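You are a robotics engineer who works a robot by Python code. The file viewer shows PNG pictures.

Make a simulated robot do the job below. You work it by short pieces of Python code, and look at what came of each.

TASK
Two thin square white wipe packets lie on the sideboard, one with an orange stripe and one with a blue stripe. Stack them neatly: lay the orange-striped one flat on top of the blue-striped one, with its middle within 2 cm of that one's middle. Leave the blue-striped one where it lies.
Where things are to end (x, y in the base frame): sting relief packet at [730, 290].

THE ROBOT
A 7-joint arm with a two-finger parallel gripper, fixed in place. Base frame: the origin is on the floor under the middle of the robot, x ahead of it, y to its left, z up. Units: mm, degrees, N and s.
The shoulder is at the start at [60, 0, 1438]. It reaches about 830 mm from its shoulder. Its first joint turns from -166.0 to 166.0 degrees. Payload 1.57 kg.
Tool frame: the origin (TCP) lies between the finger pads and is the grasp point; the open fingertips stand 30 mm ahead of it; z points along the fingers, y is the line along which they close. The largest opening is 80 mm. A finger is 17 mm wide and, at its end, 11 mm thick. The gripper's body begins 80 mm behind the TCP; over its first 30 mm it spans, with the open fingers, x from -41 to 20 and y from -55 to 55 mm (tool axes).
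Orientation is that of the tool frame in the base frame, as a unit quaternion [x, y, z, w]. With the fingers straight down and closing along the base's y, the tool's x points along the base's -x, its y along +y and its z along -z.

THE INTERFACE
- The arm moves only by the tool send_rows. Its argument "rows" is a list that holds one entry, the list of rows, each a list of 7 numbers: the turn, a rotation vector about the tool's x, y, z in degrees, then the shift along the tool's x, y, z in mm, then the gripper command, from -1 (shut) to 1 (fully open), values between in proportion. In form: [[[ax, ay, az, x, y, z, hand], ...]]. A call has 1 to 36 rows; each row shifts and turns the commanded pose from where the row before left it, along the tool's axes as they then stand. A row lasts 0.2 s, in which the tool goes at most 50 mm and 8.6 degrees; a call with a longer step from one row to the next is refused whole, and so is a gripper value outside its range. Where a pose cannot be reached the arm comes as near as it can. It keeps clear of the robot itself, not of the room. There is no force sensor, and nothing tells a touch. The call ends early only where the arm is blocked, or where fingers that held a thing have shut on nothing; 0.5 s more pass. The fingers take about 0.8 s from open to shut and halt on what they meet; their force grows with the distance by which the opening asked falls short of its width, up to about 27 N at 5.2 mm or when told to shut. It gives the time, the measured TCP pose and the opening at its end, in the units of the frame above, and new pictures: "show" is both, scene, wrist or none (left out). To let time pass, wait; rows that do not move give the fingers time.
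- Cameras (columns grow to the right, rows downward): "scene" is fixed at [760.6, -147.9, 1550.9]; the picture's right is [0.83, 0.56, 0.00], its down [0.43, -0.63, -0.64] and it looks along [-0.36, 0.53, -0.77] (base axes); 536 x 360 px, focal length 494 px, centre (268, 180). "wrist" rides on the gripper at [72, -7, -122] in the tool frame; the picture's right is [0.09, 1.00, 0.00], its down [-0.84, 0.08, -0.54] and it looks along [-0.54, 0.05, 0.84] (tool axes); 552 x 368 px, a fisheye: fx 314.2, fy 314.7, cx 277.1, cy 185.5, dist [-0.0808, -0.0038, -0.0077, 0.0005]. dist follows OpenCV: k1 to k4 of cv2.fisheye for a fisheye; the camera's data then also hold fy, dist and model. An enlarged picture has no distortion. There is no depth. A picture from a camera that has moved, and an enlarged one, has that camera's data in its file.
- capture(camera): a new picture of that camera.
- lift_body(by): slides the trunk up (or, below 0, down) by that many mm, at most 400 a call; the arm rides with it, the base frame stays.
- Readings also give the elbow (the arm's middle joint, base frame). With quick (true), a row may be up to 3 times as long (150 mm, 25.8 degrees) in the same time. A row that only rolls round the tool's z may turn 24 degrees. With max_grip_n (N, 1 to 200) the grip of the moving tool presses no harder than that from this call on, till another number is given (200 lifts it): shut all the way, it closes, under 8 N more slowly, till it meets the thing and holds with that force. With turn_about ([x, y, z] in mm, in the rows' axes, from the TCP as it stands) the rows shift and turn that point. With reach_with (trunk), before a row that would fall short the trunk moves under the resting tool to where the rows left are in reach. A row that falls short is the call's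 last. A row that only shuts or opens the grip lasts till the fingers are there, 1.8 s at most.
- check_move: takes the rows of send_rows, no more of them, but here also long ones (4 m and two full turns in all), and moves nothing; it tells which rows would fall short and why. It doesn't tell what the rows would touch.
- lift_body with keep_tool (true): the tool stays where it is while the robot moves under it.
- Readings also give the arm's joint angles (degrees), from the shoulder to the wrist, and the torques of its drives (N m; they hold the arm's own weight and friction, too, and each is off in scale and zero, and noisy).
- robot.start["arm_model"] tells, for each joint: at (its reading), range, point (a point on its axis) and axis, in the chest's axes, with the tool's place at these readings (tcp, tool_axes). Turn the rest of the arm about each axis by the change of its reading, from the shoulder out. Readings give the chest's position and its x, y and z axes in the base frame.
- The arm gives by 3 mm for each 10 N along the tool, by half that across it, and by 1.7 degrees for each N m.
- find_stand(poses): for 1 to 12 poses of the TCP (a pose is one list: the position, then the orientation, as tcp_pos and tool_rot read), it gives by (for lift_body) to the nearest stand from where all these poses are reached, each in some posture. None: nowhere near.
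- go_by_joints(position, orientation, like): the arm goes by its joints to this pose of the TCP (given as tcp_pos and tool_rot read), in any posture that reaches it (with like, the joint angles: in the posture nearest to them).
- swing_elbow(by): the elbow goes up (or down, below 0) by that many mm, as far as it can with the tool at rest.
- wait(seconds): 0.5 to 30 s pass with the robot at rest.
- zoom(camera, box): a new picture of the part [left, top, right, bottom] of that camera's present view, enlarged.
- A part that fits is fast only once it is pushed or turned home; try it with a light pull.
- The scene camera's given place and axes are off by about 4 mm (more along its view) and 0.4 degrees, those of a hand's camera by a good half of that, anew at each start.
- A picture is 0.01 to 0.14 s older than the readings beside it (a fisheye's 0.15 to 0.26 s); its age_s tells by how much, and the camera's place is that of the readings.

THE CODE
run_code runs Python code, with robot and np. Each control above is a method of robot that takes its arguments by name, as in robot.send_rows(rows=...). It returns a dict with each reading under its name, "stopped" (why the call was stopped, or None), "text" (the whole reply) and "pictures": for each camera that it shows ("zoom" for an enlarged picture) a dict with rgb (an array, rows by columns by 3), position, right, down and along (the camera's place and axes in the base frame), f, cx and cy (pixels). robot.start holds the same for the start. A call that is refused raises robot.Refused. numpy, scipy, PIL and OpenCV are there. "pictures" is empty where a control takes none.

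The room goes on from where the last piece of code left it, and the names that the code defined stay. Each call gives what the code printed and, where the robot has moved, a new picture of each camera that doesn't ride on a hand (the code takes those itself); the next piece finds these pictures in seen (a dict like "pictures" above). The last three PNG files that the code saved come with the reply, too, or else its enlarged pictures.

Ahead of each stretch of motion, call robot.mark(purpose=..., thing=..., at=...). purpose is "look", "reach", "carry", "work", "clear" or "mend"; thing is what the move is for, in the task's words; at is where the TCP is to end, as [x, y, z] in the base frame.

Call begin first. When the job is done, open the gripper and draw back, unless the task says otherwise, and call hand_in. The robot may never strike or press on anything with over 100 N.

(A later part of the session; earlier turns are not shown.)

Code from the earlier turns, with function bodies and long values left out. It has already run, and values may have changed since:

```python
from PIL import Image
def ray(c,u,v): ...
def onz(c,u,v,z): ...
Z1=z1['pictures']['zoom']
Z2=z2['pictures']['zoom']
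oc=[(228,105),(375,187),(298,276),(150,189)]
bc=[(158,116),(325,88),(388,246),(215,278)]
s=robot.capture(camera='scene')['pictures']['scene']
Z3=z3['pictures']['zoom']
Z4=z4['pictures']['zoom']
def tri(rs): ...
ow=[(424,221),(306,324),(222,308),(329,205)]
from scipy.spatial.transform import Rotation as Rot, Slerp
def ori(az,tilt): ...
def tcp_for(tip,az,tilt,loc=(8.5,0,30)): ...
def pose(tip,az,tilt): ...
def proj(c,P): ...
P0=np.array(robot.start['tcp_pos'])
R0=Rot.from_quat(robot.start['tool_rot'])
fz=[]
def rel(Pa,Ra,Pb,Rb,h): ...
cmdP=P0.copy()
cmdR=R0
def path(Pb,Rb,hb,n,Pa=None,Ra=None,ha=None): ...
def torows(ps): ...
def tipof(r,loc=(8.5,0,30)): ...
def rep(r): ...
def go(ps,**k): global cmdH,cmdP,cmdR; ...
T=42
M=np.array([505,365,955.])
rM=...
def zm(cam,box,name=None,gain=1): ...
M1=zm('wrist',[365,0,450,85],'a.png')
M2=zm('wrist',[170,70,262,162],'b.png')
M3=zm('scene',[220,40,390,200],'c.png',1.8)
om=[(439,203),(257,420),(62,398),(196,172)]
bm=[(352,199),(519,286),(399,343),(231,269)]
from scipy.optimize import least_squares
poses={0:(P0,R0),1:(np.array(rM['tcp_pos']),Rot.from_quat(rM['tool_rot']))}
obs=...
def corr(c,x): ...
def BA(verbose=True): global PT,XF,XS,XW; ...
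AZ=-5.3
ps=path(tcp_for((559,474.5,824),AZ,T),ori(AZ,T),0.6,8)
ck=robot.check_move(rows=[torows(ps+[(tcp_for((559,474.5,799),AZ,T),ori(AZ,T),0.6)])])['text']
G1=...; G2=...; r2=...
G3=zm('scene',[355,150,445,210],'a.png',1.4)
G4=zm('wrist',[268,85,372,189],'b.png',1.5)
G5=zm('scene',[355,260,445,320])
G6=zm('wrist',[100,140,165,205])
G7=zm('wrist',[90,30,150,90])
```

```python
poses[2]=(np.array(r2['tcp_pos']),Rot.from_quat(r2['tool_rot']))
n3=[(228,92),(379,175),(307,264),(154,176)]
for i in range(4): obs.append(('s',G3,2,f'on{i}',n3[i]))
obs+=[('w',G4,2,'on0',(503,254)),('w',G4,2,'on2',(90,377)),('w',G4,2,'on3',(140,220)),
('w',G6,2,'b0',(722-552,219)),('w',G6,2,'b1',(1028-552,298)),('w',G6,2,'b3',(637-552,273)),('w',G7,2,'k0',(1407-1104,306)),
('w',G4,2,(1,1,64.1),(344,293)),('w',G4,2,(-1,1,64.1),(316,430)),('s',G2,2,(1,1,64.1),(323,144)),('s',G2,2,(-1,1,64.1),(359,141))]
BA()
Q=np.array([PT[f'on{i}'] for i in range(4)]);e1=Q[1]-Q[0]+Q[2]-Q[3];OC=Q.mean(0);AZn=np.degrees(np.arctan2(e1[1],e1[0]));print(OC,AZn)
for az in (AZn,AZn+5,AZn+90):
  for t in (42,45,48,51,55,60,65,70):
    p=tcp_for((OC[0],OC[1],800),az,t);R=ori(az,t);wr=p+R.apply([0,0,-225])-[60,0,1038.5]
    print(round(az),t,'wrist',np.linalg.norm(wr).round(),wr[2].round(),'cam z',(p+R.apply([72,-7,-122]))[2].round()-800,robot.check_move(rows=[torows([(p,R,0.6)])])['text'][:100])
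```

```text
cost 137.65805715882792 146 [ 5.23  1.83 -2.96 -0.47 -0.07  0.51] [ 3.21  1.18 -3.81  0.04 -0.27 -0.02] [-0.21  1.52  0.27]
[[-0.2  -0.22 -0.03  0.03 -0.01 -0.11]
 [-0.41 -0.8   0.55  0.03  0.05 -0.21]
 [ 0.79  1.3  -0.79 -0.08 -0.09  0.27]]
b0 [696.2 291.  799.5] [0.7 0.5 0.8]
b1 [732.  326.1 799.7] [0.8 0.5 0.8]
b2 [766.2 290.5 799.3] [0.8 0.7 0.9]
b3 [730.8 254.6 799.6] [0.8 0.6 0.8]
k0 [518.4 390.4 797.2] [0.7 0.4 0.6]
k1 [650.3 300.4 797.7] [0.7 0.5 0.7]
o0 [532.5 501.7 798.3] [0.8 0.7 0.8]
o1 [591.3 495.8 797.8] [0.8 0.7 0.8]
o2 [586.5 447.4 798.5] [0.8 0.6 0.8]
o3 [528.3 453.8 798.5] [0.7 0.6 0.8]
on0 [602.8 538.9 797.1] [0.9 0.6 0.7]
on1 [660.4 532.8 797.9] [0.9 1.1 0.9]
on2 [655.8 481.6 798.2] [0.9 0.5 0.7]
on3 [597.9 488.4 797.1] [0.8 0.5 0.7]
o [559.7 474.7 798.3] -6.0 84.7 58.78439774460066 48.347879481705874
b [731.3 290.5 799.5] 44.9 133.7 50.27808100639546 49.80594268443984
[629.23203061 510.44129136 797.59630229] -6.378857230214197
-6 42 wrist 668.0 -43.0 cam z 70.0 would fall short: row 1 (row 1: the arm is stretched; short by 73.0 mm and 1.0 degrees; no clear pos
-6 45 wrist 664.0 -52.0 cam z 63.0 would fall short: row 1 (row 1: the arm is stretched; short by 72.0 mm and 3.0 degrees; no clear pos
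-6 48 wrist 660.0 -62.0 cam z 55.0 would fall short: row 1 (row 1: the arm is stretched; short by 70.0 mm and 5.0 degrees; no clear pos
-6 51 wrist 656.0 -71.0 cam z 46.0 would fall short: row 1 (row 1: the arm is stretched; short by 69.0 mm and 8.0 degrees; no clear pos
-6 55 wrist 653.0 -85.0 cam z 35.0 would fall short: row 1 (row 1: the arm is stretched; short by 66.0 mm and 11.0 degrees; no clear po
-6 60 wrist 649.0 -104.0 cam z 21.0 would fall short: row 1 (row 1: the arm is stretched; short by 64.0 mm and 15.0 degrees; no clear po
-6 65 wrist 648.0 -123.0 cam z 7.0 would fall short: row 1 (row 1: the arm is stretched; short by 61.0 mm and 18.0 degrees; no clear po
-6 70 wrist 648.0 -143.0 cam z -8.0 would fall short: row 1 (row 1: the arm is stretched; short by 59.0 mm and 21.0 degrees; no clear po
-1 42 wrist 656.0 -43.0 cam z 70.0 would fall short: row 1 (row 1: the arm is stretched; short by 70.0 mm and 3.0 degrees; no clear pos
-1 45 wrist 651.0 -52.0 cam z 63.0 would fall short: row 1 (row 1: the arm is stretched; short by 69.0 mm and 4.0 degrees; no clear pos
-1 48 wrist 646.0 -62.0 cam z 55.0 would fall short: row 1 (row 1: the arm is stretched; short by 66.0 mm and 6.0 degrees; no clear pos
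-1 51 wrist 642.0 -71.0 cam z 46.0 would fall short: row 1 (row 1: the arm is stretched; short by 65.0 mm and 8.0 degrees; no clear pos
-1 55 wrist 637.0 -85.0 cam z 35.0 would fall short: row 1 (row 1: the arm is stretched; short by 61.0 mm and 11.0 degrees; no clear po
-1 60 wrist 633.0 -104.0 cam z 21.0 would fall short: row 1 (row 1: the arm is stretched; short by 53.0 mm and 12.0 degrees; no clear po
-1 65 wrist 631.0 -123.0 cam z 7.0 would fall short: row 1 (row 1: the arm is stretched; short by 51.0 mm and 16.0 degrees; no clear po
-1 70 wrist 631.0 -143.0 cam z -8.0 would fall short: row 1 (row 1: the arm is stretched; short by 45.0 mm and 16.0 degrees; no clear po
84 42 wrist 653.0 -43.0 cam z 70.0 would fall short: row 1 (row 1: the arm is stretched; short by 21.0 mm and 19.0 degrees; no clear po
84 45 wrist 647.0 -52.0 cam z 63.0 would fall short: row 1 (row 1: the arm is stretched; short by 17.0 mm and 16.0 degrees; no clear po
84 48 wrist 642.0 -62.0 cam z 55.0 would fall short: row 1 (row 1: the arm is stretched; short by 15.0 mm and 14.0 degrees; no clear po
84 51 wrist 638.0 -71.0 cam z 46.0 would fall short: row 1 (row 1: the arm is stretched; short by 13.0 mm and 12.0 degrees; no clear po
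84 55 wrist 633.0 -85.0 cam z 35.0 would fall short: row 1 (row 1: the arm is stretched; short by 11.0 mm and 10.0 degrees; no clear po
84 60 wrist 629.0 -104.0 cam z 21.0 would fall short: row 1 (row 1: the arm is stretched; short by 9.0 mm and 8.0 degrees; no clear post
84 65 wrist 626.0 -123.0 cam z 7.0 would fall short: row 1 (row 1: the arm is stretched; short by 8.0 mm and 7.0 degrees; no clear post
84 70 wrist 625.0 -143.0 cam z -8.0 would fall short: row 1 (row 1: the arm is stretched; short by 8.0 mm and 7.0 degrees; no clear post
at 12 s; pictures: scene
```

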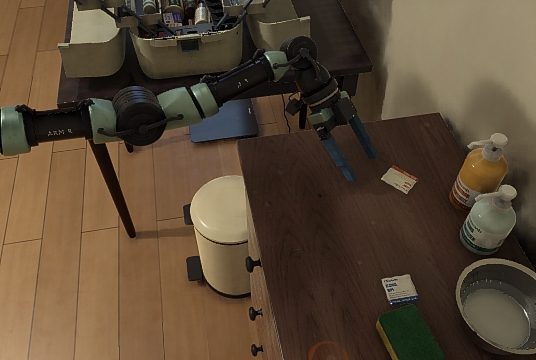

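```python
def resid():
    for kind,c,p,n,uv in obs:
        P=PT[n] if isinstance(n,str) else poses[p][0]+poses[p][1].apply([n[0]*(8.5+XF[0]),n[1]*(n[2]/2+XF[1]),30+XF[2]])
        print(kind,p,n,(proj(corr(c,XS if kind=='s' else XW),P)-uv).round(1),round(c['f']))
resid()
for c,p in((Z3,0),(M1,1),(G1,2),(G4,2),(G6,2)):
    P,R=poses[p];print(R.inv().apply(c['position']-P).round(2),R.inv().apply(c['along']).round(4),R.inv().apply(c['right']).round(4))
print(robot.capture(camera='wrist')['text'])
print([proj(G4,onz(G1,*uv,800)) for uv in[(538,401),(309,467),(337,380)]])
```

```text
s 0 o0 [ 1.7 -2.6] 2945
w 0 o0 [-1.2 -3.8] 950
w 1 o0 [-6.1 -7.4] 1087
s 0 b0 [ 0.2 -0.1] 2945
w 1 b0 [ 0.7 -1.3] 1638
s 0 o1 [3.2 0.5] 2945
w 0 o1 [ 4.6 -4.4] 950
w 1 o1 [-6.4 -7.1] 1087
s 0 b1 [ 1.3 -1.5] 2945
w 1 b1 [-0.7 -1.6] 1638
s 0 o2 [ 1.6 -1.3] 2945
w 0 o2 [-0.8 -2.8] 950
w 1 o2 [-4.2 -5.9] 1087
s 0 b2 [ 1.3 -1.1] 2945
w 1 b2 [-2.3 -3.5] 1638
s 0 o3 [ 1.4 -2.7] 2945
w 0 o3 [-2.5 -4.1] 950
w 1 o3 [-5.4 -5.8] 1087
s 0 b3 [0.2 0.8] 2945
w 1 b3 [ 0.7 -2.4] 1638
w 0 b0 [-1.  -1.4] 1202
w 0 b1 [-0.5 -1.3] 1202
s 0 k0 [ 1.5 -1.5] 2945
w 0 k0 [-1.4 -2.9] 950
s 0 k1 [-0.3  0. ] 2945
w 0 k1 [-1.1 -3.7] 1202
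w 1 k1 [-1.8 -2.5] 1638
w 0 (1, -1, 79.8) [ 1.7 -2.2] 2059
w 0 (-1, -1, 79.8) [ 2.5 -3. ] 2059
w 0 (1, 1, 79.8) [ 5.  -5.7] 2059
w 0 (-1, 1, 79.8) [ 5.8 -0.7] 2059
s 0 (1, 1, 79.8) [-0.5 -1.3] 2967
s 0 (-1, 1, 79.8) [ 0.1 -0.6] 2967
s 0 (-1, -1, 79.8) [-2.2  3.8] 2967
s 2 on0 [-1.2  0.6] 2945
s 2 on1 [-0.  0.] 2945
s 2 on2 [-4.5  5.8] 2945
s 2 on3 [-6.1  5.7] 2945
w 2 on0 [ 6.1 13.7] 1534
w 2 on2 [ 5.8 11.7] 1534
w 2 on3 [ 7.5 13.9] 1534
w 2 b0 [-2.9  3.3] 1936
w 2 b1 [-2.1  3.1] 1936
w 2 b3 [-3.1  3.9] 1936
w 2 k0 [3.4 7. ] 1480
w 2 (1, 1, 64.1) [-10.4   9.4] 1534
w 2 (-1, 1, 64.1) [-9.7  4.9] 1534
s 2 (1, 1, 64.1) [ 1.1 -8.6] 2945
s 2 (-1, 1, 64.1) [  2.4 -11. ] 2945
[  71.95   -8.4  -122.64] [-0.5372  0.0501  0.842 ] [ 9.150e-02  9.958e-01 -7.000e-04]
[  72.65   -7.78 -122.13] [-0.5412  0.0505  0.8394] [ 0.0928  0.9957 -0.    ]
[  73.14   -6.37 -120.5 ] [-0.5387  0.0496  0.8411] [ 0.0904  0.9959 -0.001 ]
[  73.14   -6.37 -120.5 ] [-0.5387  0.0496  0.8411] [ 0.0904  0.9959 -0.001 ]
[  73.14   -6.37 -120.5 ] [-0.5387  0.0496  0.8411] [ 0.0904  0.9959 -0.001 ]
taken
[array([502.18418634, 256.50179867]), array([ 89.50192636, 375.41813199]), array([139.95153909, 218.64385339])]
at 12 s; pictures: none, as the robot has not moved
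```

```python
H1=zm('scene',[325,140,400,190]);Image.fromarray(np.clip(H1['rgb']*2.2,0,255).astype('uint8')).resize((1608,1080),Image.BICUBIC).save('a.png')
H2=zm('wrist',[180,110,240,170]);H3=zm('wrist',[315,120,375,180])
Image.fromarray(np.clip(np.hstack([H2['rgb'],H3['rgb']])*2.0,0,255).astype('uint8')).save('b.png')
Image.fromarray(np.clip(M3['rgb'][190:340,220:445]*2.0,0,255).astype('uint8')).resize((1350,900),Image.BICUBIC).save('c.png')
```

```text
at 12 s; pictures: a.png, b.png, c.png
```

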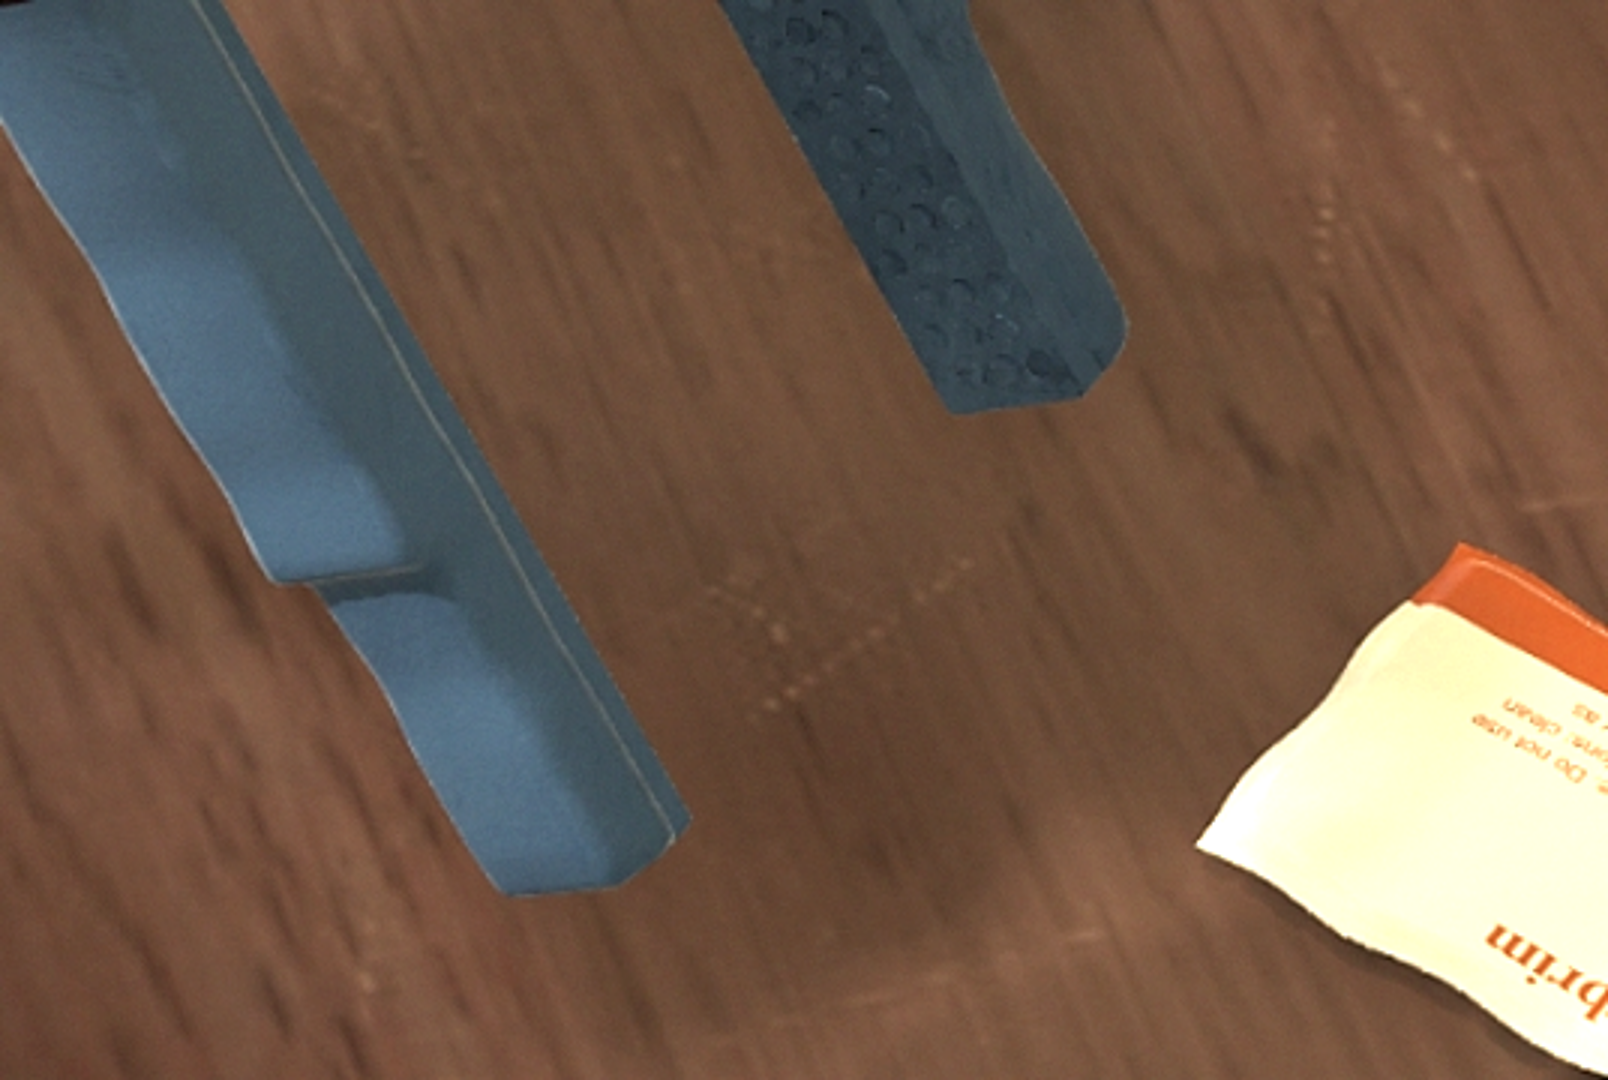

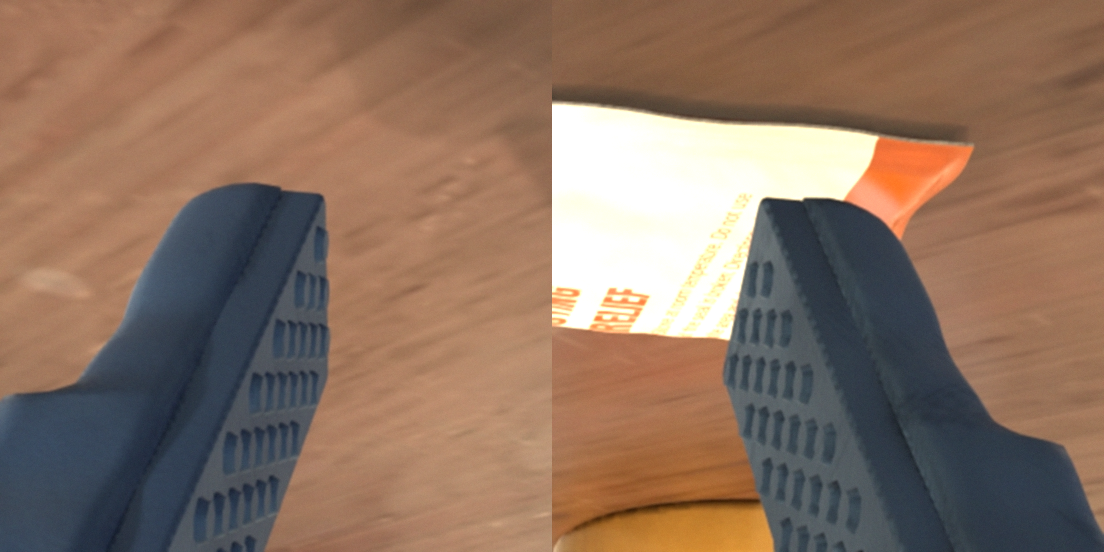

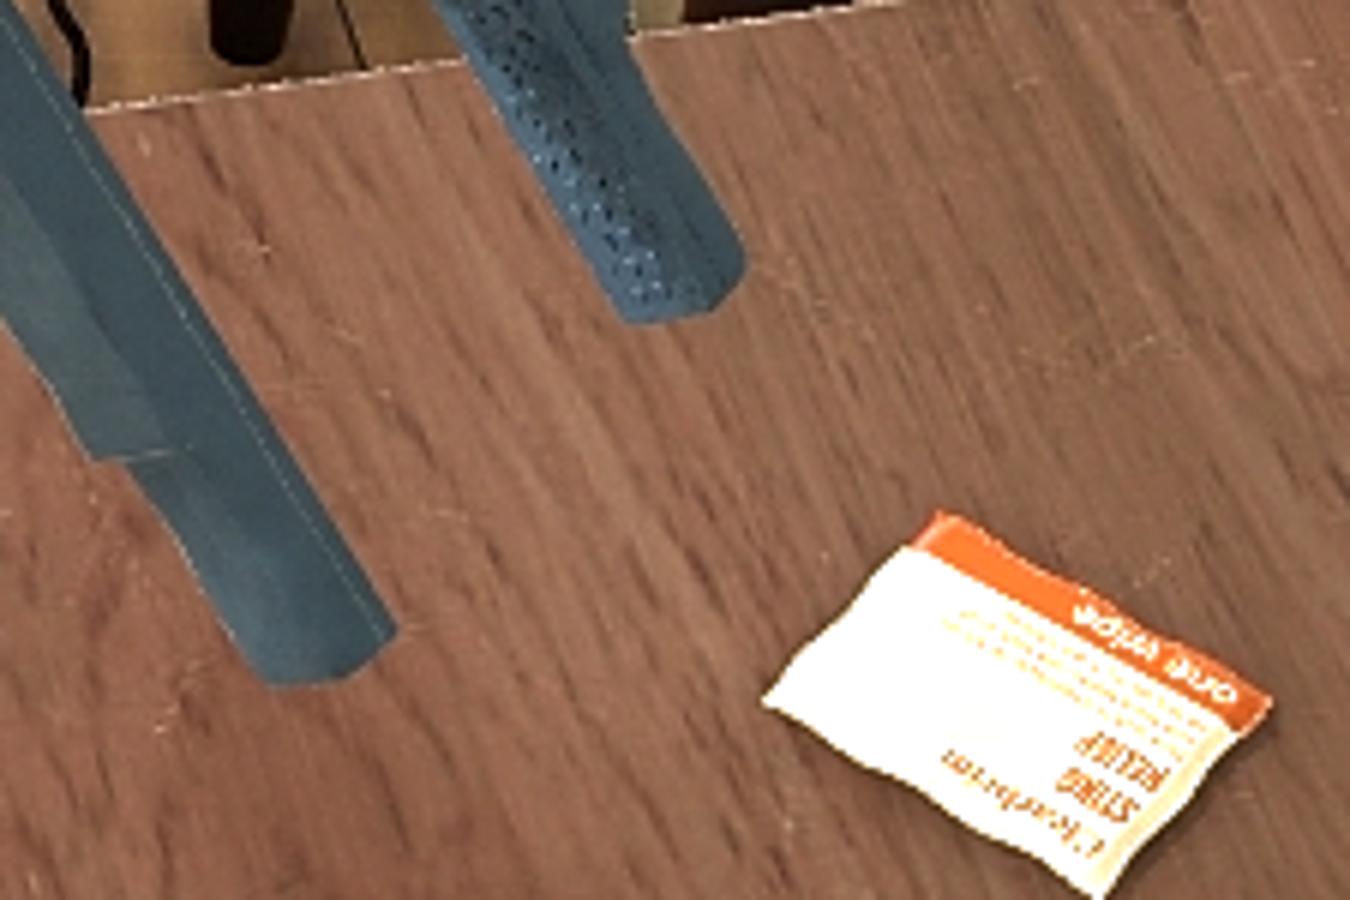

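```python
obs=[o for o in obs if not(o[2]==2 and not isinstance(o[3],str))]
obs+=[('s',H1,2,(1,1,64.1),(952/3-.33,415/3-.33)),('s',H1,2,(-1,1,64.1),(1084/3-.33,398/3-.33)),('s',H1,2,(-1,-1,64.1),(693/3-.33,819/3-.33)),
('w',H2,2,(1,-1,64.1),(324,194)),('w',H2,2,(-1,-1,64.1),(327,379)),('w',H3,2,(1,1,64.1),(763-552,198)),('w',H3,2,(-1,1,64.1),(723-552,376)),
('s',M3,1,(1,1,67.1),(220+627/6-.4,190+325/6-.4)),('s',M3,1,(-1,1,67.1),(220+713/6-.4,190+315/6-.4)),('s',M3,1,(-1,-1,67.1),(220+400/6-.4,190+634/6-.4))]
camref={0:Z3,1:M1,2:G4};cmds={0:(P0,R0),1:(M,ori(-4.5,T)),2:(cmdP.copy(),cmdR)}
def axes(c): return Rot.from_matrix(np.c_[c['right'],c['down'],c['along']])
CP=np.mean([poses[p][1].inv().apply(camref[p]['position']-poses[p][0]) for p in poses],0)
CR=Rot.concatenate([poses[p][1].inv()*axes(camref[p]) for p in poses]).mean()
CP=np.array([72.3,-7.3,-122.0])
def wcam(c,P,R,xw,fs):
    d=dict(c);d['position']=P+R.apply(CP+xw[:3]);d['right'],d['down'],d['along']=(R*CR*Rot.from_rotvec(xw[3:6],degrees=True)).as_matrix().T;d['f']=c['f']*(1+fs)
    if 'fy' in c:d['fy']=c['fy']*(1+fs)
    return d
def scam(c,xs=None,fs=None):
    d=corr(c,XS if xs is None else xs);d['f']=c['f']*(1+(FS[0] if fs is None else fs));return d
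def BA(show=True):
    global XS,XW,PT,XF,FS,TP
    names=sorted({o[3] for o in obs if isinstance(o[3],str)});pid=sorted(poses);init=[]
    for n in names:
        o=[o for o in obs if o[3]==n][0];init+=list(onz(o[1],*o[4],800))
    k=17+6*len(pid)
    def tp(x): return {p:(poses[p][0]+x[17+6*i:20+6*i],Rot.from_rotvec(x[20+6*i:23+6*i],degrees=True)*poses[p][1]) for i,p in enumerate(pid)}
    def res(x):
        pts=dict(zip(names,x[k:].reshape(-1,3)));e=[];t=tp(x)
        for kind,c,p,n,uv in obs:
            cc=scam(c,x[:6],x[15]) if kind=='s' else wcam(c,*t[p],x[6:12],x[16])
            P=pts[n] if isinstance(n,str) else t[p][0]+t[p][1].apply([n[0]*(8.5+x[12]),n[1]*(n[2]/2+x[13]),30+x[14]])
            e+=list((proj(cc,P)-uv)/(1.2 if kind=='s' else 2.0))
        e+=list(x[:17]/np.array([3,3,5,.3,.3,.3,2,2,2,.2,.2,.2,.4,.7,.4,.003,.003]))
        for p in pid:
            Rc=axes(camref[p])*CR.inv();Pc=camref[p]['position']-Rc.apply(CP)
            for Pm,Rm in(poses[p],(Pc,Rc)):
                e+=list((t[p][0]-Pm)/1.0)+list((t[p][1]*Rm.inv()).as_rotvec(degrees=True)/0.2)
        for pre in 'obk':
            zs=np.array([pts[n][2] for n in names if n[0]==pre]);e+=list((zs-zs.mean())/0.5)
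        e.append((np.mean([pts[f'o{i}'][2]-pts[f'b{i}'][2] for i in range(4)]))/0.8)
        return np.array(e)
    s_=least_squares(res,np.r_[np.zeros(k),init],x_scale='jac');x=s_.x
    sd=np.sqrt(np.diag(np.linalg.inv(s_.jac.T@s_.jac)))
    XS,XW,XF,FS=x[:6],x[6:12],x[12:15],x[15:17];PT=dict(zip(names,x[k:].reshape(-1,3)));TP=tp(x)
    print('cost',s_.cost,len(s_.fun),XS.round(2),XW.round(2),XF.round(2),FS.round(4))
    for i,p in enumerate(pid):
        Rc=axes(camref[p])*CR.inv();Pc=camref[p]['position']-Rc.apply(CP)
        print(p,'true-meas',x[17+6*i:23+6*i].round(2),'true-cam',(TP[p][0]-Pc).round(2),'true-cmd',(TP[p][0]-cmds[p][0]).round(2),'tip',(TP[p][0]+TP[p][1].apply([8.5,0,30])).round(1))
    if show:
        for n,q in zip(names,sd[k:].reshape(-1,3)): print(n,PT[n].round(1),q.round(1))
    for o,e in zip(obs,s_.fun[:2*len(obs)].reshape(-1,2)):
        if np.abs(e).max()>1.8: print('res',o[0],o[2],o[3],e.round(1))
BA()
```

```text
cost 191.18417439151554 178 [ 6.69  2.9  -5.19 -0.3  -0.21  0.48] [ 1.58  1.52 -2.97 -0.2  -0.01  0.01] [-0.27  1.05  0.13] [-0.0003 -0.0018]
0 true-meas [-0.35 -0.12  0.07 -0.25  0.23  0.05] true-cam [-0.43  0.99 -0.41] true-cmd [-0.35 -0.12  0.07] tip [417.2 -49.  988.9]
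1 true-meas [-0.16 -0.38 -0.59 -0.22 -0.04  0.06] true-cam [ 0.11  0.03 -0.81] true-cmd [ 0.64 -0.28 -1.09] tip [519.2 363.5 925.9]
2 true-meas [ 0.22  0.11  0.02  0.61 -0.32 -0.08] true-cam [-0.22 -0.73  1.76] true-cmd [-1.48  0.84 -1.06] tip [557.7 475.5 823. ]
b0 [695.6 291.6 800.4] [0.7 0.6 0.8]
b1 [731.3 326.4 800.7] [0.8 0.7 0.8]
b2 [765.7 290.9 800.2] [0.8 0.8 0.9]
b3 [730.4 255.4 800.4] [0.8 0.7 0.9]
k0 [517.4 390.4 798.5] [0.6 0.6 0.7]
k1 [649.7 301.  798.7] [0.7 0.6 0.7]
o0 [531.4 501.  800.1] [0.7 0.8 0.8]
o1 [589.8 495.4 799.8] [0.7 0.8 0.8]
o2 [585.4 447.3 800.1] [0.7 0.7 0.8]
o3 [527.4 453.3 800.1] [0.6 0.7 0.8]
on0 [602.  537.5 799.2] [0.8 0.7 0.7]
on1 [659.4 533.1 799.9] [0.8 1.1 0.9]
on2 [655.1 481.5 800.4] [0.8 0.7 0.8]
on3 [597.  487.7 799.3] [0.7 0.7 0.7]
res w 0 o1 [ 3.  -0.8]
res s 2 on0 [-2.4  3.2]
res s 2 on2 [-3.7  5.2]
res s 2 on3 [-5.8  6.1]
res w 2 on0 [1.9 2.6]
res w 2 on2 [4.3 3.2]
res w 2 on3 [4.3 4.5]
res s 2 (1, 1, 64.1) [ 2.8 -4.5]
res s 2 (-1, 1, 64.1) [ 2.8 -5.1]
res w 2 (-1, 1, 64.1) [ 0.5 -2. ]
at 12 s; pictures: none, as the robot has not moved
```

```python
allobs=list(obs)
obs=[o for o in allobs if not(isinstance(o[3],str) and o[3].startswith('on'))]
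BA(False);print(PT['k0'],PT['b0'])
obs=[o for o in allobs if not(o[2]==2 and o[3] in('b0','b1','b3','k0'))]
BA(False);print(PT['k0'],PT['b0'],PT['on0'],PT['on2'],PT['on3'])
obs=[o for o in allobs if not(o[0]=='s' and not isinstance(o[3],str))]
BA(False);print(PT['k0'],PT['b0'],PT['on0'],PT['on2'],PT['on3'])
for c in (Z1,Z2,G2,G3,G5,H1,M3,G4,G6,G7): print(c['position'],c['along'],c['right'],c['f'],c['cx'],c['cy'],c['rgb'].shape)
```

```text
cost 19.51116348411919 160 [-0.01  2.42 -2.01 -0.36  0.23  0.15] [ 0.67  1.35 -1.99 -0.05  0.06 -0.12] [-0.34  0.77  0.01] [-0.0013 -0.0004]
0 true-meas [ 0.26 -0.33  0.23 -0.01  0.09  0.03] true-cam [ 0.18  0.78 -0.26] true-cmd [ 0.26 -0.33  0.23] tip [417.9 -49.  989. ]
1 true-meas [-0.36 -0.24 -0.01 -0.   -0.11  0.06] true-cam [-0.09  0.17 -0.23] true-cmd [ 0.44 -0.14 -0.51] tip [519.1 363.7 926.5]
2 true-meas [ 0.15  0.34 -0.68 -0.01  0.   -0.09] true-cam [-0.29 -0.5   1.06] true-cmd [-1.55  1.07 -1.76] tip [557.5 475.5 822.3]
res w 0 o1 [ 3.  -0.4]
[517.74011175 390.30445116 799.11139478] [695.56389243 292.39670739 800.77533915]
cost 168.42597840939808 170 [ 4.12  4.07 -3.77 -0.23 -0.03  0.49] [ 1.53  0.88 -2.52 -0.25  0.2  -0.01] [-0.33  0.88  0.13] [-0.0011  0.0017]
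0 true-meas [-0.4  -0.1   0.14 -0.28  0.27 -0.04] true-cam [-0.48  1.   -0.35] true-cmd [-0.4  -0.1   0.14] tip [417.1 -48.9 989. ]
1 true-meas [-0.43 -0.48 -0.51 -0.16  0.12 -0.17] true-cam [-0.15 -0.07 -0.74] true-cmd [ 0.37 -0.38 -1.01] tip [518.9 363.4 925.9]
2 true-meas [ 0.63  0.3  -0.05  0.45 -0.53  0.37] true-cam [ 0.19 -0.54  1.69] true-cmd [-1.07  1.03 -1.13] tip [558.3 475.8 823. ]
res w 0 o1 [ 2.9 -0.5]
res s 2 on0 [-2.4  3.1]
res s 2 on2 [-2.7  4. ]
res s 2 on3 [-5.3  5.8]
res w 2 on0 [1.9 2.6]
res w 2 on2 [3.2 2.2]
res w 2 on3 [3.9 4.1]
res s 2 (1, 1, 64.1) [ 2.4 -4.2]
res s 2 (-1, 1, 64.1) [ 2.3 -5.2]
res s 2 (-1, -1, 64.1) [ 3.6 -1.6]
res w 2 (-1, 1, 64.1) [ 0.5 -2. ]
[517.54795032 390.20384434 798.57899467] [695.41999583 291.54197198 799.94702623] [602.3826441  537.9094169  799.17499923] [655.47193183 482.25450617 800.47471803] [597.47498032 488.03852973 799.40384801]
cost 74.12991069735477 160 [ 4.48  3.95  1.2  -0.47  0.04  0.49] [ 0.24  2.36 -1.68  0.05 -0.25 -0.11] [-0.36  0.63 -0.07] [ 0.0013 -0.0007]
0 true-meas [ 0.21 -0.74  0.14 -0.05 -0.01  0.02] true-cam [ 0.13  0.37 -0.35] true-cmd [ 0.21 -0.74  0.14] tip [417.9 -49.5 988.9]
1 true-meas [ 0.45 -1.27 -1.51 -0.3  -0.09  0.16] true-cam [ 0.72 -0.86 -1.73] true-cmd [ 1.25 -1.17 -2.01] tip [519.9 362.6 925. ]
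2 true-meas [-0.83  1.66  1.02  0.4   0.12 -0.37] true-cam [-1.27  0.81  2.75] true-cmd [-2.53  2.39 -0.07] tip [556.5 476.9 823.9]
res w 0 o1 [ 2.7 -0.7]
res s 2 on2 [-1.8  2.7]
res s 2 on3 [-2.6  2.5]
res w 2 on2 [2.2 1.3]
res w 2 on3 [1.8 2.2]
[520.13953714 388.83195318 796.73626368] [696.61578055 289.91657711 799.25890173] [604.10036641 537.78435572 797.02828686] [656.80967158 480.84609811 798.12340358] [599.39675467 487.66862907 797.17006991]
[ 760.6 -147.9 1550.9] [-0.3631  0.5309 -0.7657] [0.8255 0.5645 0.    ] 2945.3 -279.9 209.8 (360, 536, 3)
[ 760.6 -147.9 1550.9] [-0.3631  0.5309 -0.7657] [0.8255 0.5645 0.    ] 2945.3 -518.1 -475.1 (360, 536, 3)
[ 760.6 -147.9 1550.9] [-0.3631  0.5309 -0.7657] [0.8255 0.5645 0.    ] 2945.3 -279.9 269.3 (360, 536, 3)
[ 760.6 -147.9 1550.9] [-0.3631  0.5309 -0.7657] [0.8255 0.5645 0.    ] 2945.3 -518.1 180.0 (360, 536, 3)
[ 760.6 -147.9 1550.9] [-0.3631  0.5309 -0.7657] [0.8255 0.5645 0.    ] 2945.3 -518.1 -475.1 (360, 536, 3)
[ 760.6 -147.9 1550.9] [-0.3631  0.5309 -0.7657] [0.8255 0.5645 0.    ] 3534.4 -407.4 287.2 (360, 536, 3)
[ 760.6 -147.9 1550.9] [-0.3631  0.5309 -0.7657] [0.8255 0.5645 0.    ] 1112.7 184.8 315.0 (360, 536, 3)
[408.5 482.4 891.2] [ 0.9643 -0.0378 -0.2624] [ 0.0216  0.9977 -0.064 ] 1533.5 46.4 533.8 (552, 552, 3)
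[408.5 482.4 891.2] [ 0.9643 -0.0378 -0.2624] [ 0.0216  0.9977 -0.064 ] 1935.6 1282.6 370.4 (552, 552, 3)
[408.5 482.4 891.2] [ 0.9643 -0.0378 -0.2624] [ 0.0216  0.9977 -0.064 ] 1479.7 1225.1 1036.8 (552, 552, 3)
at 12 s; pictures: none, as the robot has not moved
```

```python
obs=[o for o in allobs if not(isinstance(o[3],str) and o[3].startswith('on')) and not(o[0]=='w' and o[2]==0 and o[3]=='o1')]
BA(False)
r=robot.wait(seconds=1.0);rep(r);r3=r
w=robot.capture(camera='wrist')['pictures']['wrist'];Image.fromarray(w['rgb']).save('w.png')
J1=zm('scene',[355,150,445,210],'a.png',1.4)
J2=zm('wrist',[268,85,372,189],'b.png',1.5)
```

```text
cost 12.916177221273548 158 [ 0.13  2.57 -1.9  -0.35  0.22  0.16] [ 0.67  1.42 -2.04 -0.04  0.04 -0.12] [-0.34  0.78  0.01] [-0.0016 -0.0005]
0 true-meas [ 0.25 -0.32  0.22 -0.03  0.09  0.01] true-cam [ 0.17  0.78 -0.26] true-cmd [ 0.25 -0.32  0.22] tip [417.9 -49.  989. ]
1 true-meas [-0.37 -0.25  0.02 -0.   -0.11  0.07] true-cam [-0.1   0.15 -0.2 ] true-cmd [ 0.43 -0.15 -0.48] tip [519.1 363.7 926.5]
2 true-meas [ 0.16  0.35 -0.69 -0.01  0.   -0.08] true-cam [-0.28 -0.49  1.04] true-cmd [-1.54  1.08 -1.77] tip [557.5 475.5 822.3]
{'stopped': None, 'clock': 13.0, 'tcp_pos': [543.8, 476.3, 850.8], 'tool_rot': [0.041, 0.933, -0.017, 0.358], 'grip_width': 64.1, 'joint angles': [-52.0, 73.0, -14.2, 31.1, -23.6, -83.7, 62.1], 'joint torques': [0.58, 14.85, -0.42, 4.98, -0.55, 0.34, -0.06], 'elbow': [238.1, 236.4, 975.3], 'chest position': [0.3, -0.2, 1038.7]}
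err [-1.5   0.53 -1.18] [-0.04  0.01 -0.25] tip [557.49 475.02 822.82]
at 13 s; pictures: scene, w.png, a.png, b.png
```

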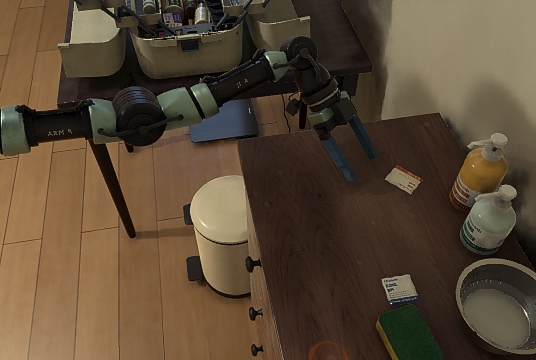

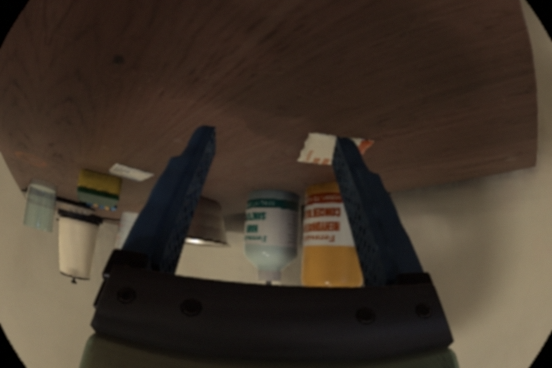

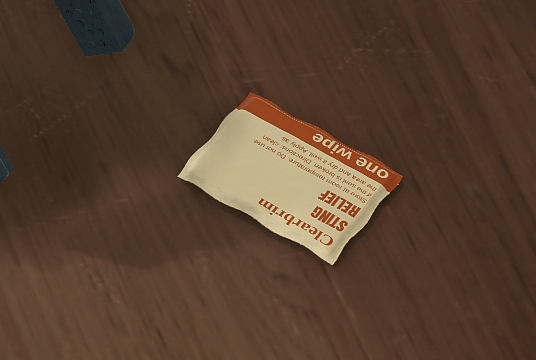

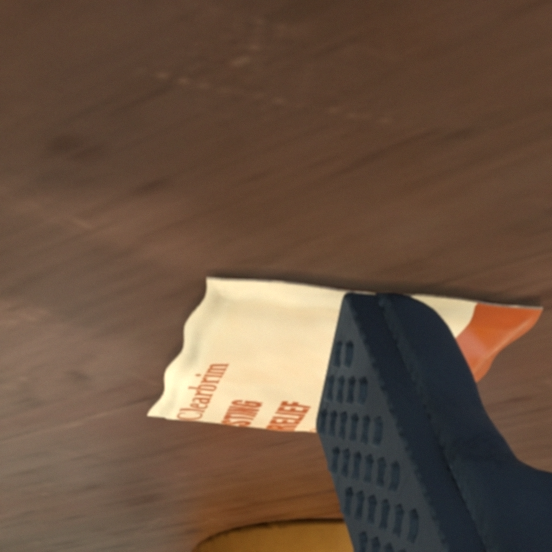

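```python
n3=[(250,92),(403,177),(332,265),(177,176)]
for i in range(4): obs.append(('s',J1,2,f'on{i}',n3[i]))
obs+=[('w',J2,2,'on0',(543,308)),('w',J2,2,'on2',(146,415)),('w',J2,2,'on3',(206,277))]
BA()
Q=np.array([PT[f'on{i}'] for i in range(4)]);e1=Q[1]-Q[0]+Q[2]-Q[3];OC=Q.mean(0);AZn=np.degrees(np.arctan2(e1[1],e1[0]));print(OC,AZn)
def wd(tip,az,t):
    p=tcp_for(tip,az,t);R=ori(az,t);return round(float(np.linalg.norm(p+R.apply([0,0,-225])-[60,0,1038.5])),1)
for az in (20,25,30,35,40,60,70,84): print(az,[wd((OC[0]-3,OC[1]-6,803),az,t) for t in(42,45,48,51)])
for tip in [(600,435,800),(590,440,800),(595,430,800)]: print(tip,[wd(tip,-6,t) for t in(42,45,48)])
print([wd((730.7,292.3,803),45,t) for t in(42,45,48)],wd((559,474.5,824),-5.3,42))
```

```text
cost 13.133670412049536 176 [ 0.46  2.65 -2.01 -0.34  0.2   0.17] [ 0.68  1.45 -2.04 -0.05  0.03 -0.12] [-0.34  0.79  0.01] [-0.0015 -0.0007]
0 true-meas [ 0.23 -0.31  0.23 -0.03  0.09  0.01] true-cam [ 0.15  0.8  -0.25] true-cmd [ 0.23 -0.31  0.23] tip [417.8 -49.  989. ]
1 true-meas [-0.32 -0.3   0.03  0.   -0.11  0.07] true-cam [-0.05  0.11 -0.2 ] true-cmd [ 0.48 -0.2  -0.47] tip [519.1 363.7 926.5]
2 true-meas [ 0.11  0.37 -0.71 -0.02 -0.   -0.08] true-cam [-0.33 -0.48  1.03] true-cmd [-1.59  1.1  -1.79] tip [557.5 475.5 822.2]
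b0 [695.5 292.3 800.8] [0.7 0.6 0.8]
b1 [731.1 327.2 800.8] [0.8 0.7 0.8]
b2 [765.6 292.  800.6] [0.8 0.8 0.9]
b3 [730.2 256.2 800.8] [0.8 0.7 0.9]
k0 [517.7 390.3 799. ] [0.6 0.6 0.7]
k1 [649.8 301.6 799.1] [0.7 0.6 0.7]
o0 [531.8 500.9 801. ] [0.7 0.8 0.8]
o1 [589.7 495.7 801.1] [0.7 0.8 0.8]
o2 [585.7 447.4 801. ] [0.7 0.7 0.8]
o3 [527.8 453.2 801. ] [0.6 0.7 0.8]
on0 [608.7 543.6 801.1] [0.8 0.8 0.8]
on1 [666.5 537.6 801.1] [0.8 1.1 0.9]
on2 [662.2 489.7 801.2] [0.8 0.7 0.8]
on3 [604.3 495.7 801.1] [0.7 0.7 0.7]
[635.40794031 516.64314625 801.12162121] -5.951162917480303
20 [618.8, 610.6, 603.1, 596.2]
25 [612.9, 604.3, 596.3, 589.0]
30 [608.5, 599.5, 591.2, 583.6]
35 [605.6, 596.4, 587.9, 580.1]
40 [604.2, 594.9, 586.3, 578.4]
60 [614.5, 606.0, 598.2, 591.1]
70 [628.5, 621.0, 614.2, 608.0]
84 [656.1, 650.6, 645.7, 641.4]
(600, 435, 800) [590.0, 585.3, 581.1]
(590, 440, 800) [587.6, 583.0, 579.0]
(595, 430, 800) [583.0, 578.3, 574.1]
[583.2, 575.1, 567.6] 593.8
at 13 s; pictures: none, as the robot has not moved
```

```python
ss=lambda s:0.5-0.5*np.cos(np.pi*np.clip(s,0,1))
def wp(tip,az,t,wmm): return (tcp_for(tip,az,t),ori(az,t),wmm/40-1)
A=np.array([559,474.5,824.]);B=np.array([634.5,512,802.8]);n=12;ps=[]
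for i in range(1,n+1):
    s1=ss(i/9);s2=ss((i-4)/8)
    tip=np.r_[A[:2]+(B[:2]-A[:2])*s1,A[2]+(B[2]-A[2])*s2];sr=ss(i/8.5)
    ps.append(wp(tip,AZ+(34-AZ)*sr,42+6*sr,64+(14-64)*ss(i/7)))
print(np.abs(np.array(torows(ps))).max(0))
ck=robot.check_move(rows=[torows(ps)])['text'];print(ck)
if 'every row' in ck:
    robot.mark(purpose='reach',thing='orange-striped wipe packet',at=[float(x) for x in ps[-1][0]])
    r=go(ps,show='wrist');r4=r;w=r['pictures']['wrist']
    Image.fromarray(w['rgb']).save('w.png')
    K1=zm('wrist',[195,60,355,220],'a.png',1.4);K2=zm('scene',[355,150,445,210],'b.png',1.5)
```

```text
[ 5.10865375  1.0963528   5.06036174  9.04037945  3.55607489 11.33064627
  0.65      ]
every row is in reach
{'stopped': None, 'clock': 15.4, 'tcp_pos': [622.2, 503.0, 829.2], 'tool_rot': [-0.269, 0.874, 0.117, 0.387], 'grip_width': 13.3, 'joint angles': [-41.0, 68.4, -11.0, 32.9, -1.4, -54.4, 15.6], 'joint torques': [0.74, 14.26, 0.07, 5.35, -0.15, 0.8, -0.02], 'elbow': [275.2, 191.7, 955.0], 'chest position': [0.3, -0.2, 1038.7]}
err [1.47 0.29 0.01] [ 0.05  0.3  -0.24] tip [635.89 512.16 802.72]
at 15 s; pictures: scene, w.png, a.png, b.png
```

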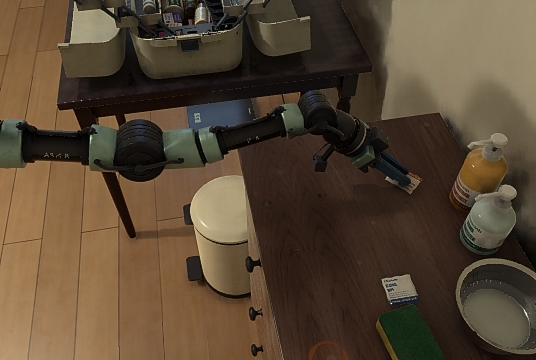

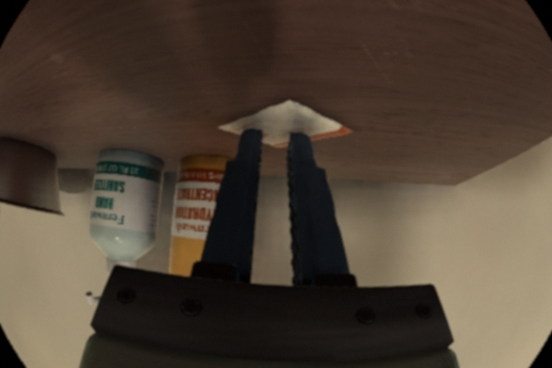

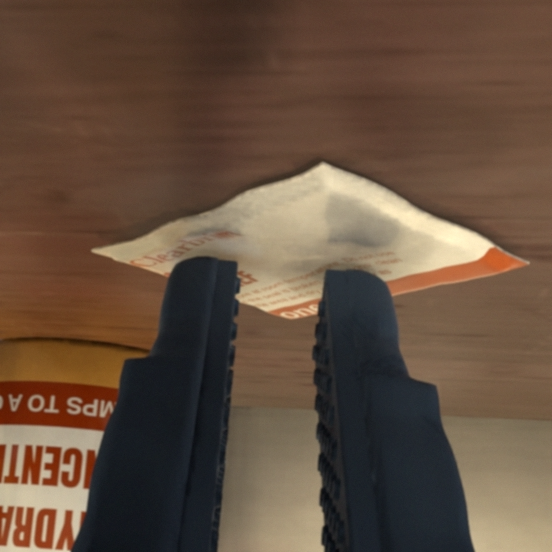

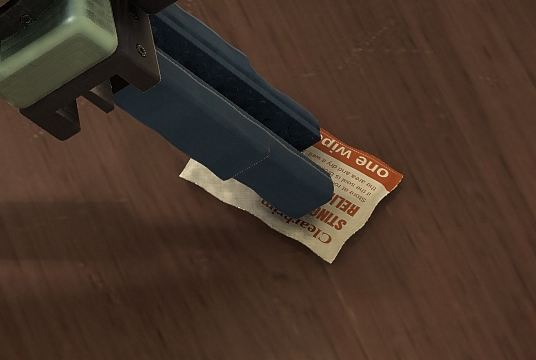

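```python
def addpose(i,r,c):
    poses[i]=(np.array(r['tcp_pos']),Rot.from_quat(r['tool_rot']));camref[i]=c;cmds[i]=(cmdP.copy(),cmdR)
addpose(3,r4,K1)
obs+=[('w',K1,3,'on3',(323,162)),('w',K1,3,'on2',(90,250)),('w',K1,3,'on0',(529,263)),('w',K1,3,(1,-1,13.3),(237,261)),('w',K1,3,(1,1,13.3),(326,270))]
BA(False);print(PT['on3'],PT['k0'])
K3=zm('wrist',[235,88,325,160],'a.png',1.4)
```

```text
cost 16.19997496013042 198 [ 0.68  2.75 -2.01 -0.34  0.18  0.2 ] [ 0.64  1.51 -2.12 -0.02  0.02 -0.13] [-0.34  0.81  0.04] [-0.0014 -0.0007]
0 true-meas [ 0.19 -0.36  0.23 -0.03  0.09 -0.  ] true-cam [ 0.12  0.74 -0.26] true-cmd [ 0.19 -0.36  0.23] tip [417.8 -49.1 989. ]
1 true-meas [-0.35 -0.32 -0.15 -0.01 -0.1   0.08] true-cam [-0.08  0.09 -0.38] true-cmd [ 0.45 -0.22 -0.65] tip [519.1 363.7 926.3]
2 true-meas [ 0.08  0.33 -1.01 -0.03  0.02 -0.07] true-cam [-0.37 -0.52  0.72] true-cmd [-1.63  1.06 -2.1 ] tip [557.4 475.4 821.9]
3 true-meas [-1.17 -0.03  0.55 -0.01 -0.   -0.03] true-cam [1.36 0.27 0.44] true-cmd [0.29 0.26 0.56] tip [634.7 512.1 803.3]
[604.40701175 495.58640305 800.73657629] [517.65763173 390.15350481 798.75679675]
at 15 s; pictures: a.png
```

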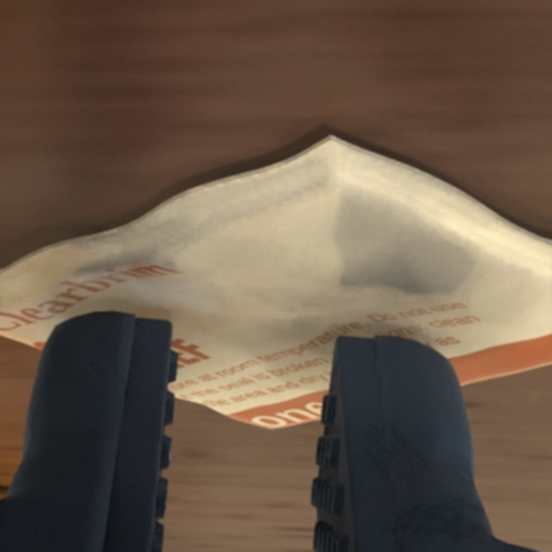

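```python
C=np.array([596,429,800.0])
robot.mark(purpose='work',thing='orange-striped wipe packet',at=[float(x) for x in tcp_for(C,34,48)])
r=go([wp((634.5,512,801.2),34,48,14),wp((634.5,512,800.0),34,48,14)]);r5=r
K4=zm('wrist',[195,60,355,220],'a.png',1.4)
if r['joint torques'][1]<12.6:
    B=np.array([634.5,512,800.0]);n=10
    r=go([wp(B+(C-B)*ss(i/n),34,48,14) for i in range(1,n+1)]);r6=r
    K5=zm('wrist',[195,60,355,220],'b.png',1.4)
    u,v=proj(scam(s),C);K6=zm('scene',[u-45,v-30,u+45,v+30],'c.png',1.5)
```

```text
{'stopped': None, 'clock': 16.0, 'tcp_pos': [622.0, 503.0, 828.4], 'tool_rot': [-0.269, 0.874, 0.118, 0.387], 'grip_width': 13.3, 'joint angles': [-41.0, 68.3, -11.1, 32.6, -1.5, -53.9, 15.7], 'joint torques': [0.32, 12.98, 0.19, 4.37, -0.16, 0.51, 0.0], 'elbow': [274.9, 191.8, 954.1], 'chest position': [0.1, -0.3, 1038.7]}
err [1.27 0.29 2.01] [-0.05  0.27 -0.19] tip [635.67 512.21 801.93]
at 16 s; pictures: scene, a.png
```

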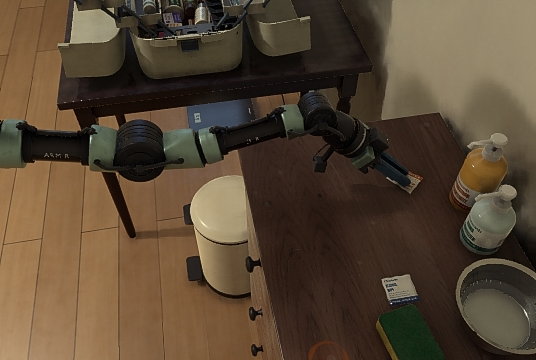

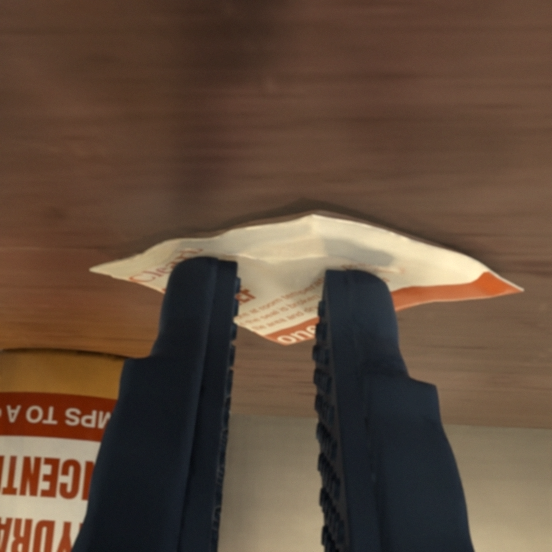

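```python
B=np.array([634.5,512,800.0]);C=np.array([596,431,800.3]);n=10
r=go([wp(B+(C-B)*ss(i/n),34,48,14) for i in range(1,n+1)]);r6=r
K5=zm('wrist',[195,60,355,220],'b.png',1.4)
u,v=proj(scam(s),C);K6=zm('scene',[u-45,v-30,u+45,v+30],'c.png',1.5)
```

```text
{'stopped': None, 'clock': 18.4, 'tcp_pos': [582.8, 422.4, 828.2], 'tool_rot': [-0.269, 0.872, 0.12, 0.391], 'grip_width': 13.3, 'joint angles': [-33.9, 45.5, -10.8, 76.4, -0.3, -73.7, 10.6], 'joint torques': [0.77, 9.57, 0.39, 2.45, -0.28, -0.41, -0.02], 'elbow': [254.2, 135.5, 848.0], 'chest position': [-0.0, -0.3, 1038.7]}
err [0.57 0.69 1.51] [-0.15 -0.28 -0.22] tip [596.65 431.8  801.89]
at 18 s; pictures: scene, b.png, c.png
```

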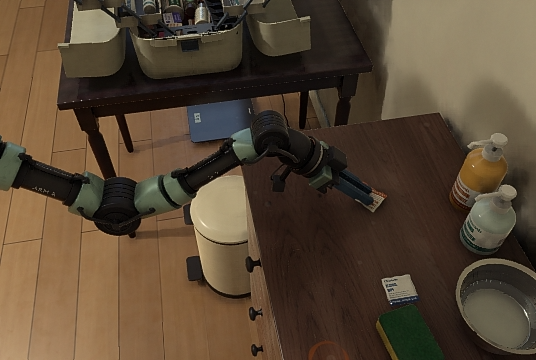

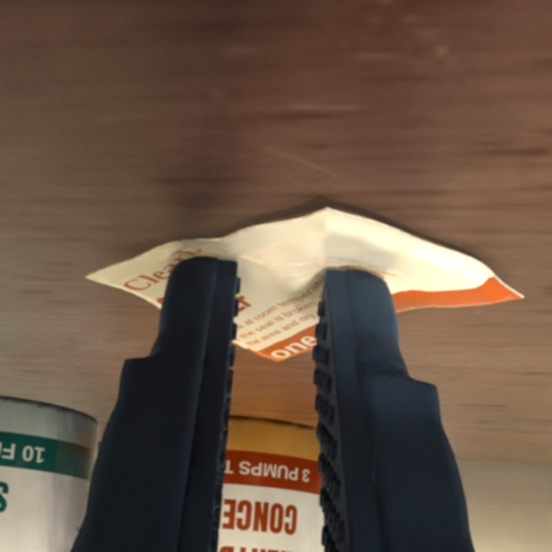

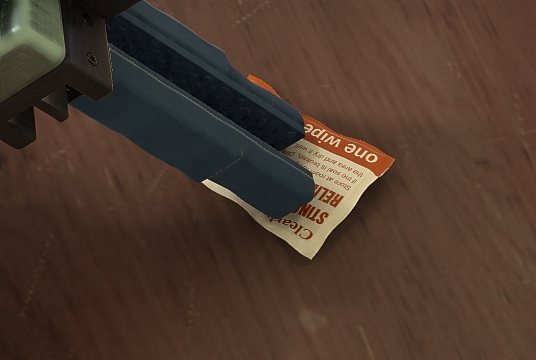

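```python
D=np.array([597,435.5,815.]);n=10;ps=[]
for i in range(1,n+1):
    s1=ss((i-2)/8);s2=ss(i/4)
    tip=np.r_[C[:2]+(D[:2]-C[:2])*s1,C[2]+(D[2]-C[2])*s2]
    ps.append(wp(tip,34+(-6-34)*s1,48-3*s1,14+(62-14)*ss((i-3)/6)))
ck=robot.check_move(rows=[torows(ps)])['text'];print(ck)
if 'every row' in ck:
    robot.mark(purpose='reach',thing='orange-striped wipe packet',at=[float(x) for x in tcp_for((597,435.5,799),-6,45)])
    r=go(ps);r7=r
    L1=zm('wrist',[185,35,365,195],'a.png',1.4)
    u,v=proj(scam(s),[597,436,801]);L2=zm('scene',[u-45,v-30,u+45,v+30],'b.png',1.5)
```

```text
every row is in reach
{'stopped': None, 'clock': 20.9, 'tcp_pos': [582.8, 437.7, 841.8], 'tool_rot': [0.047, 0.923, -0.02, 0.381], 'grip_width': 62.0, 'joint angles': [-47.3, 66.4, -11.5, 40.7, -27.6, -82.7, 57.7], 'joint torques': [0.59, 14.0, -0.14, 5.17, -0.63, 0.35, -0.02], 'elbow': [247.6, 215.8, 946.5], 'chest position': [0.3, -0.2, 1038.7]}
err [ 0.92  0.61 -0.42] [-0.06  0.14 -0.15] tip [597.86 436.13 814.54]
at 21 s; pictures: scene, a.png, b.png
```

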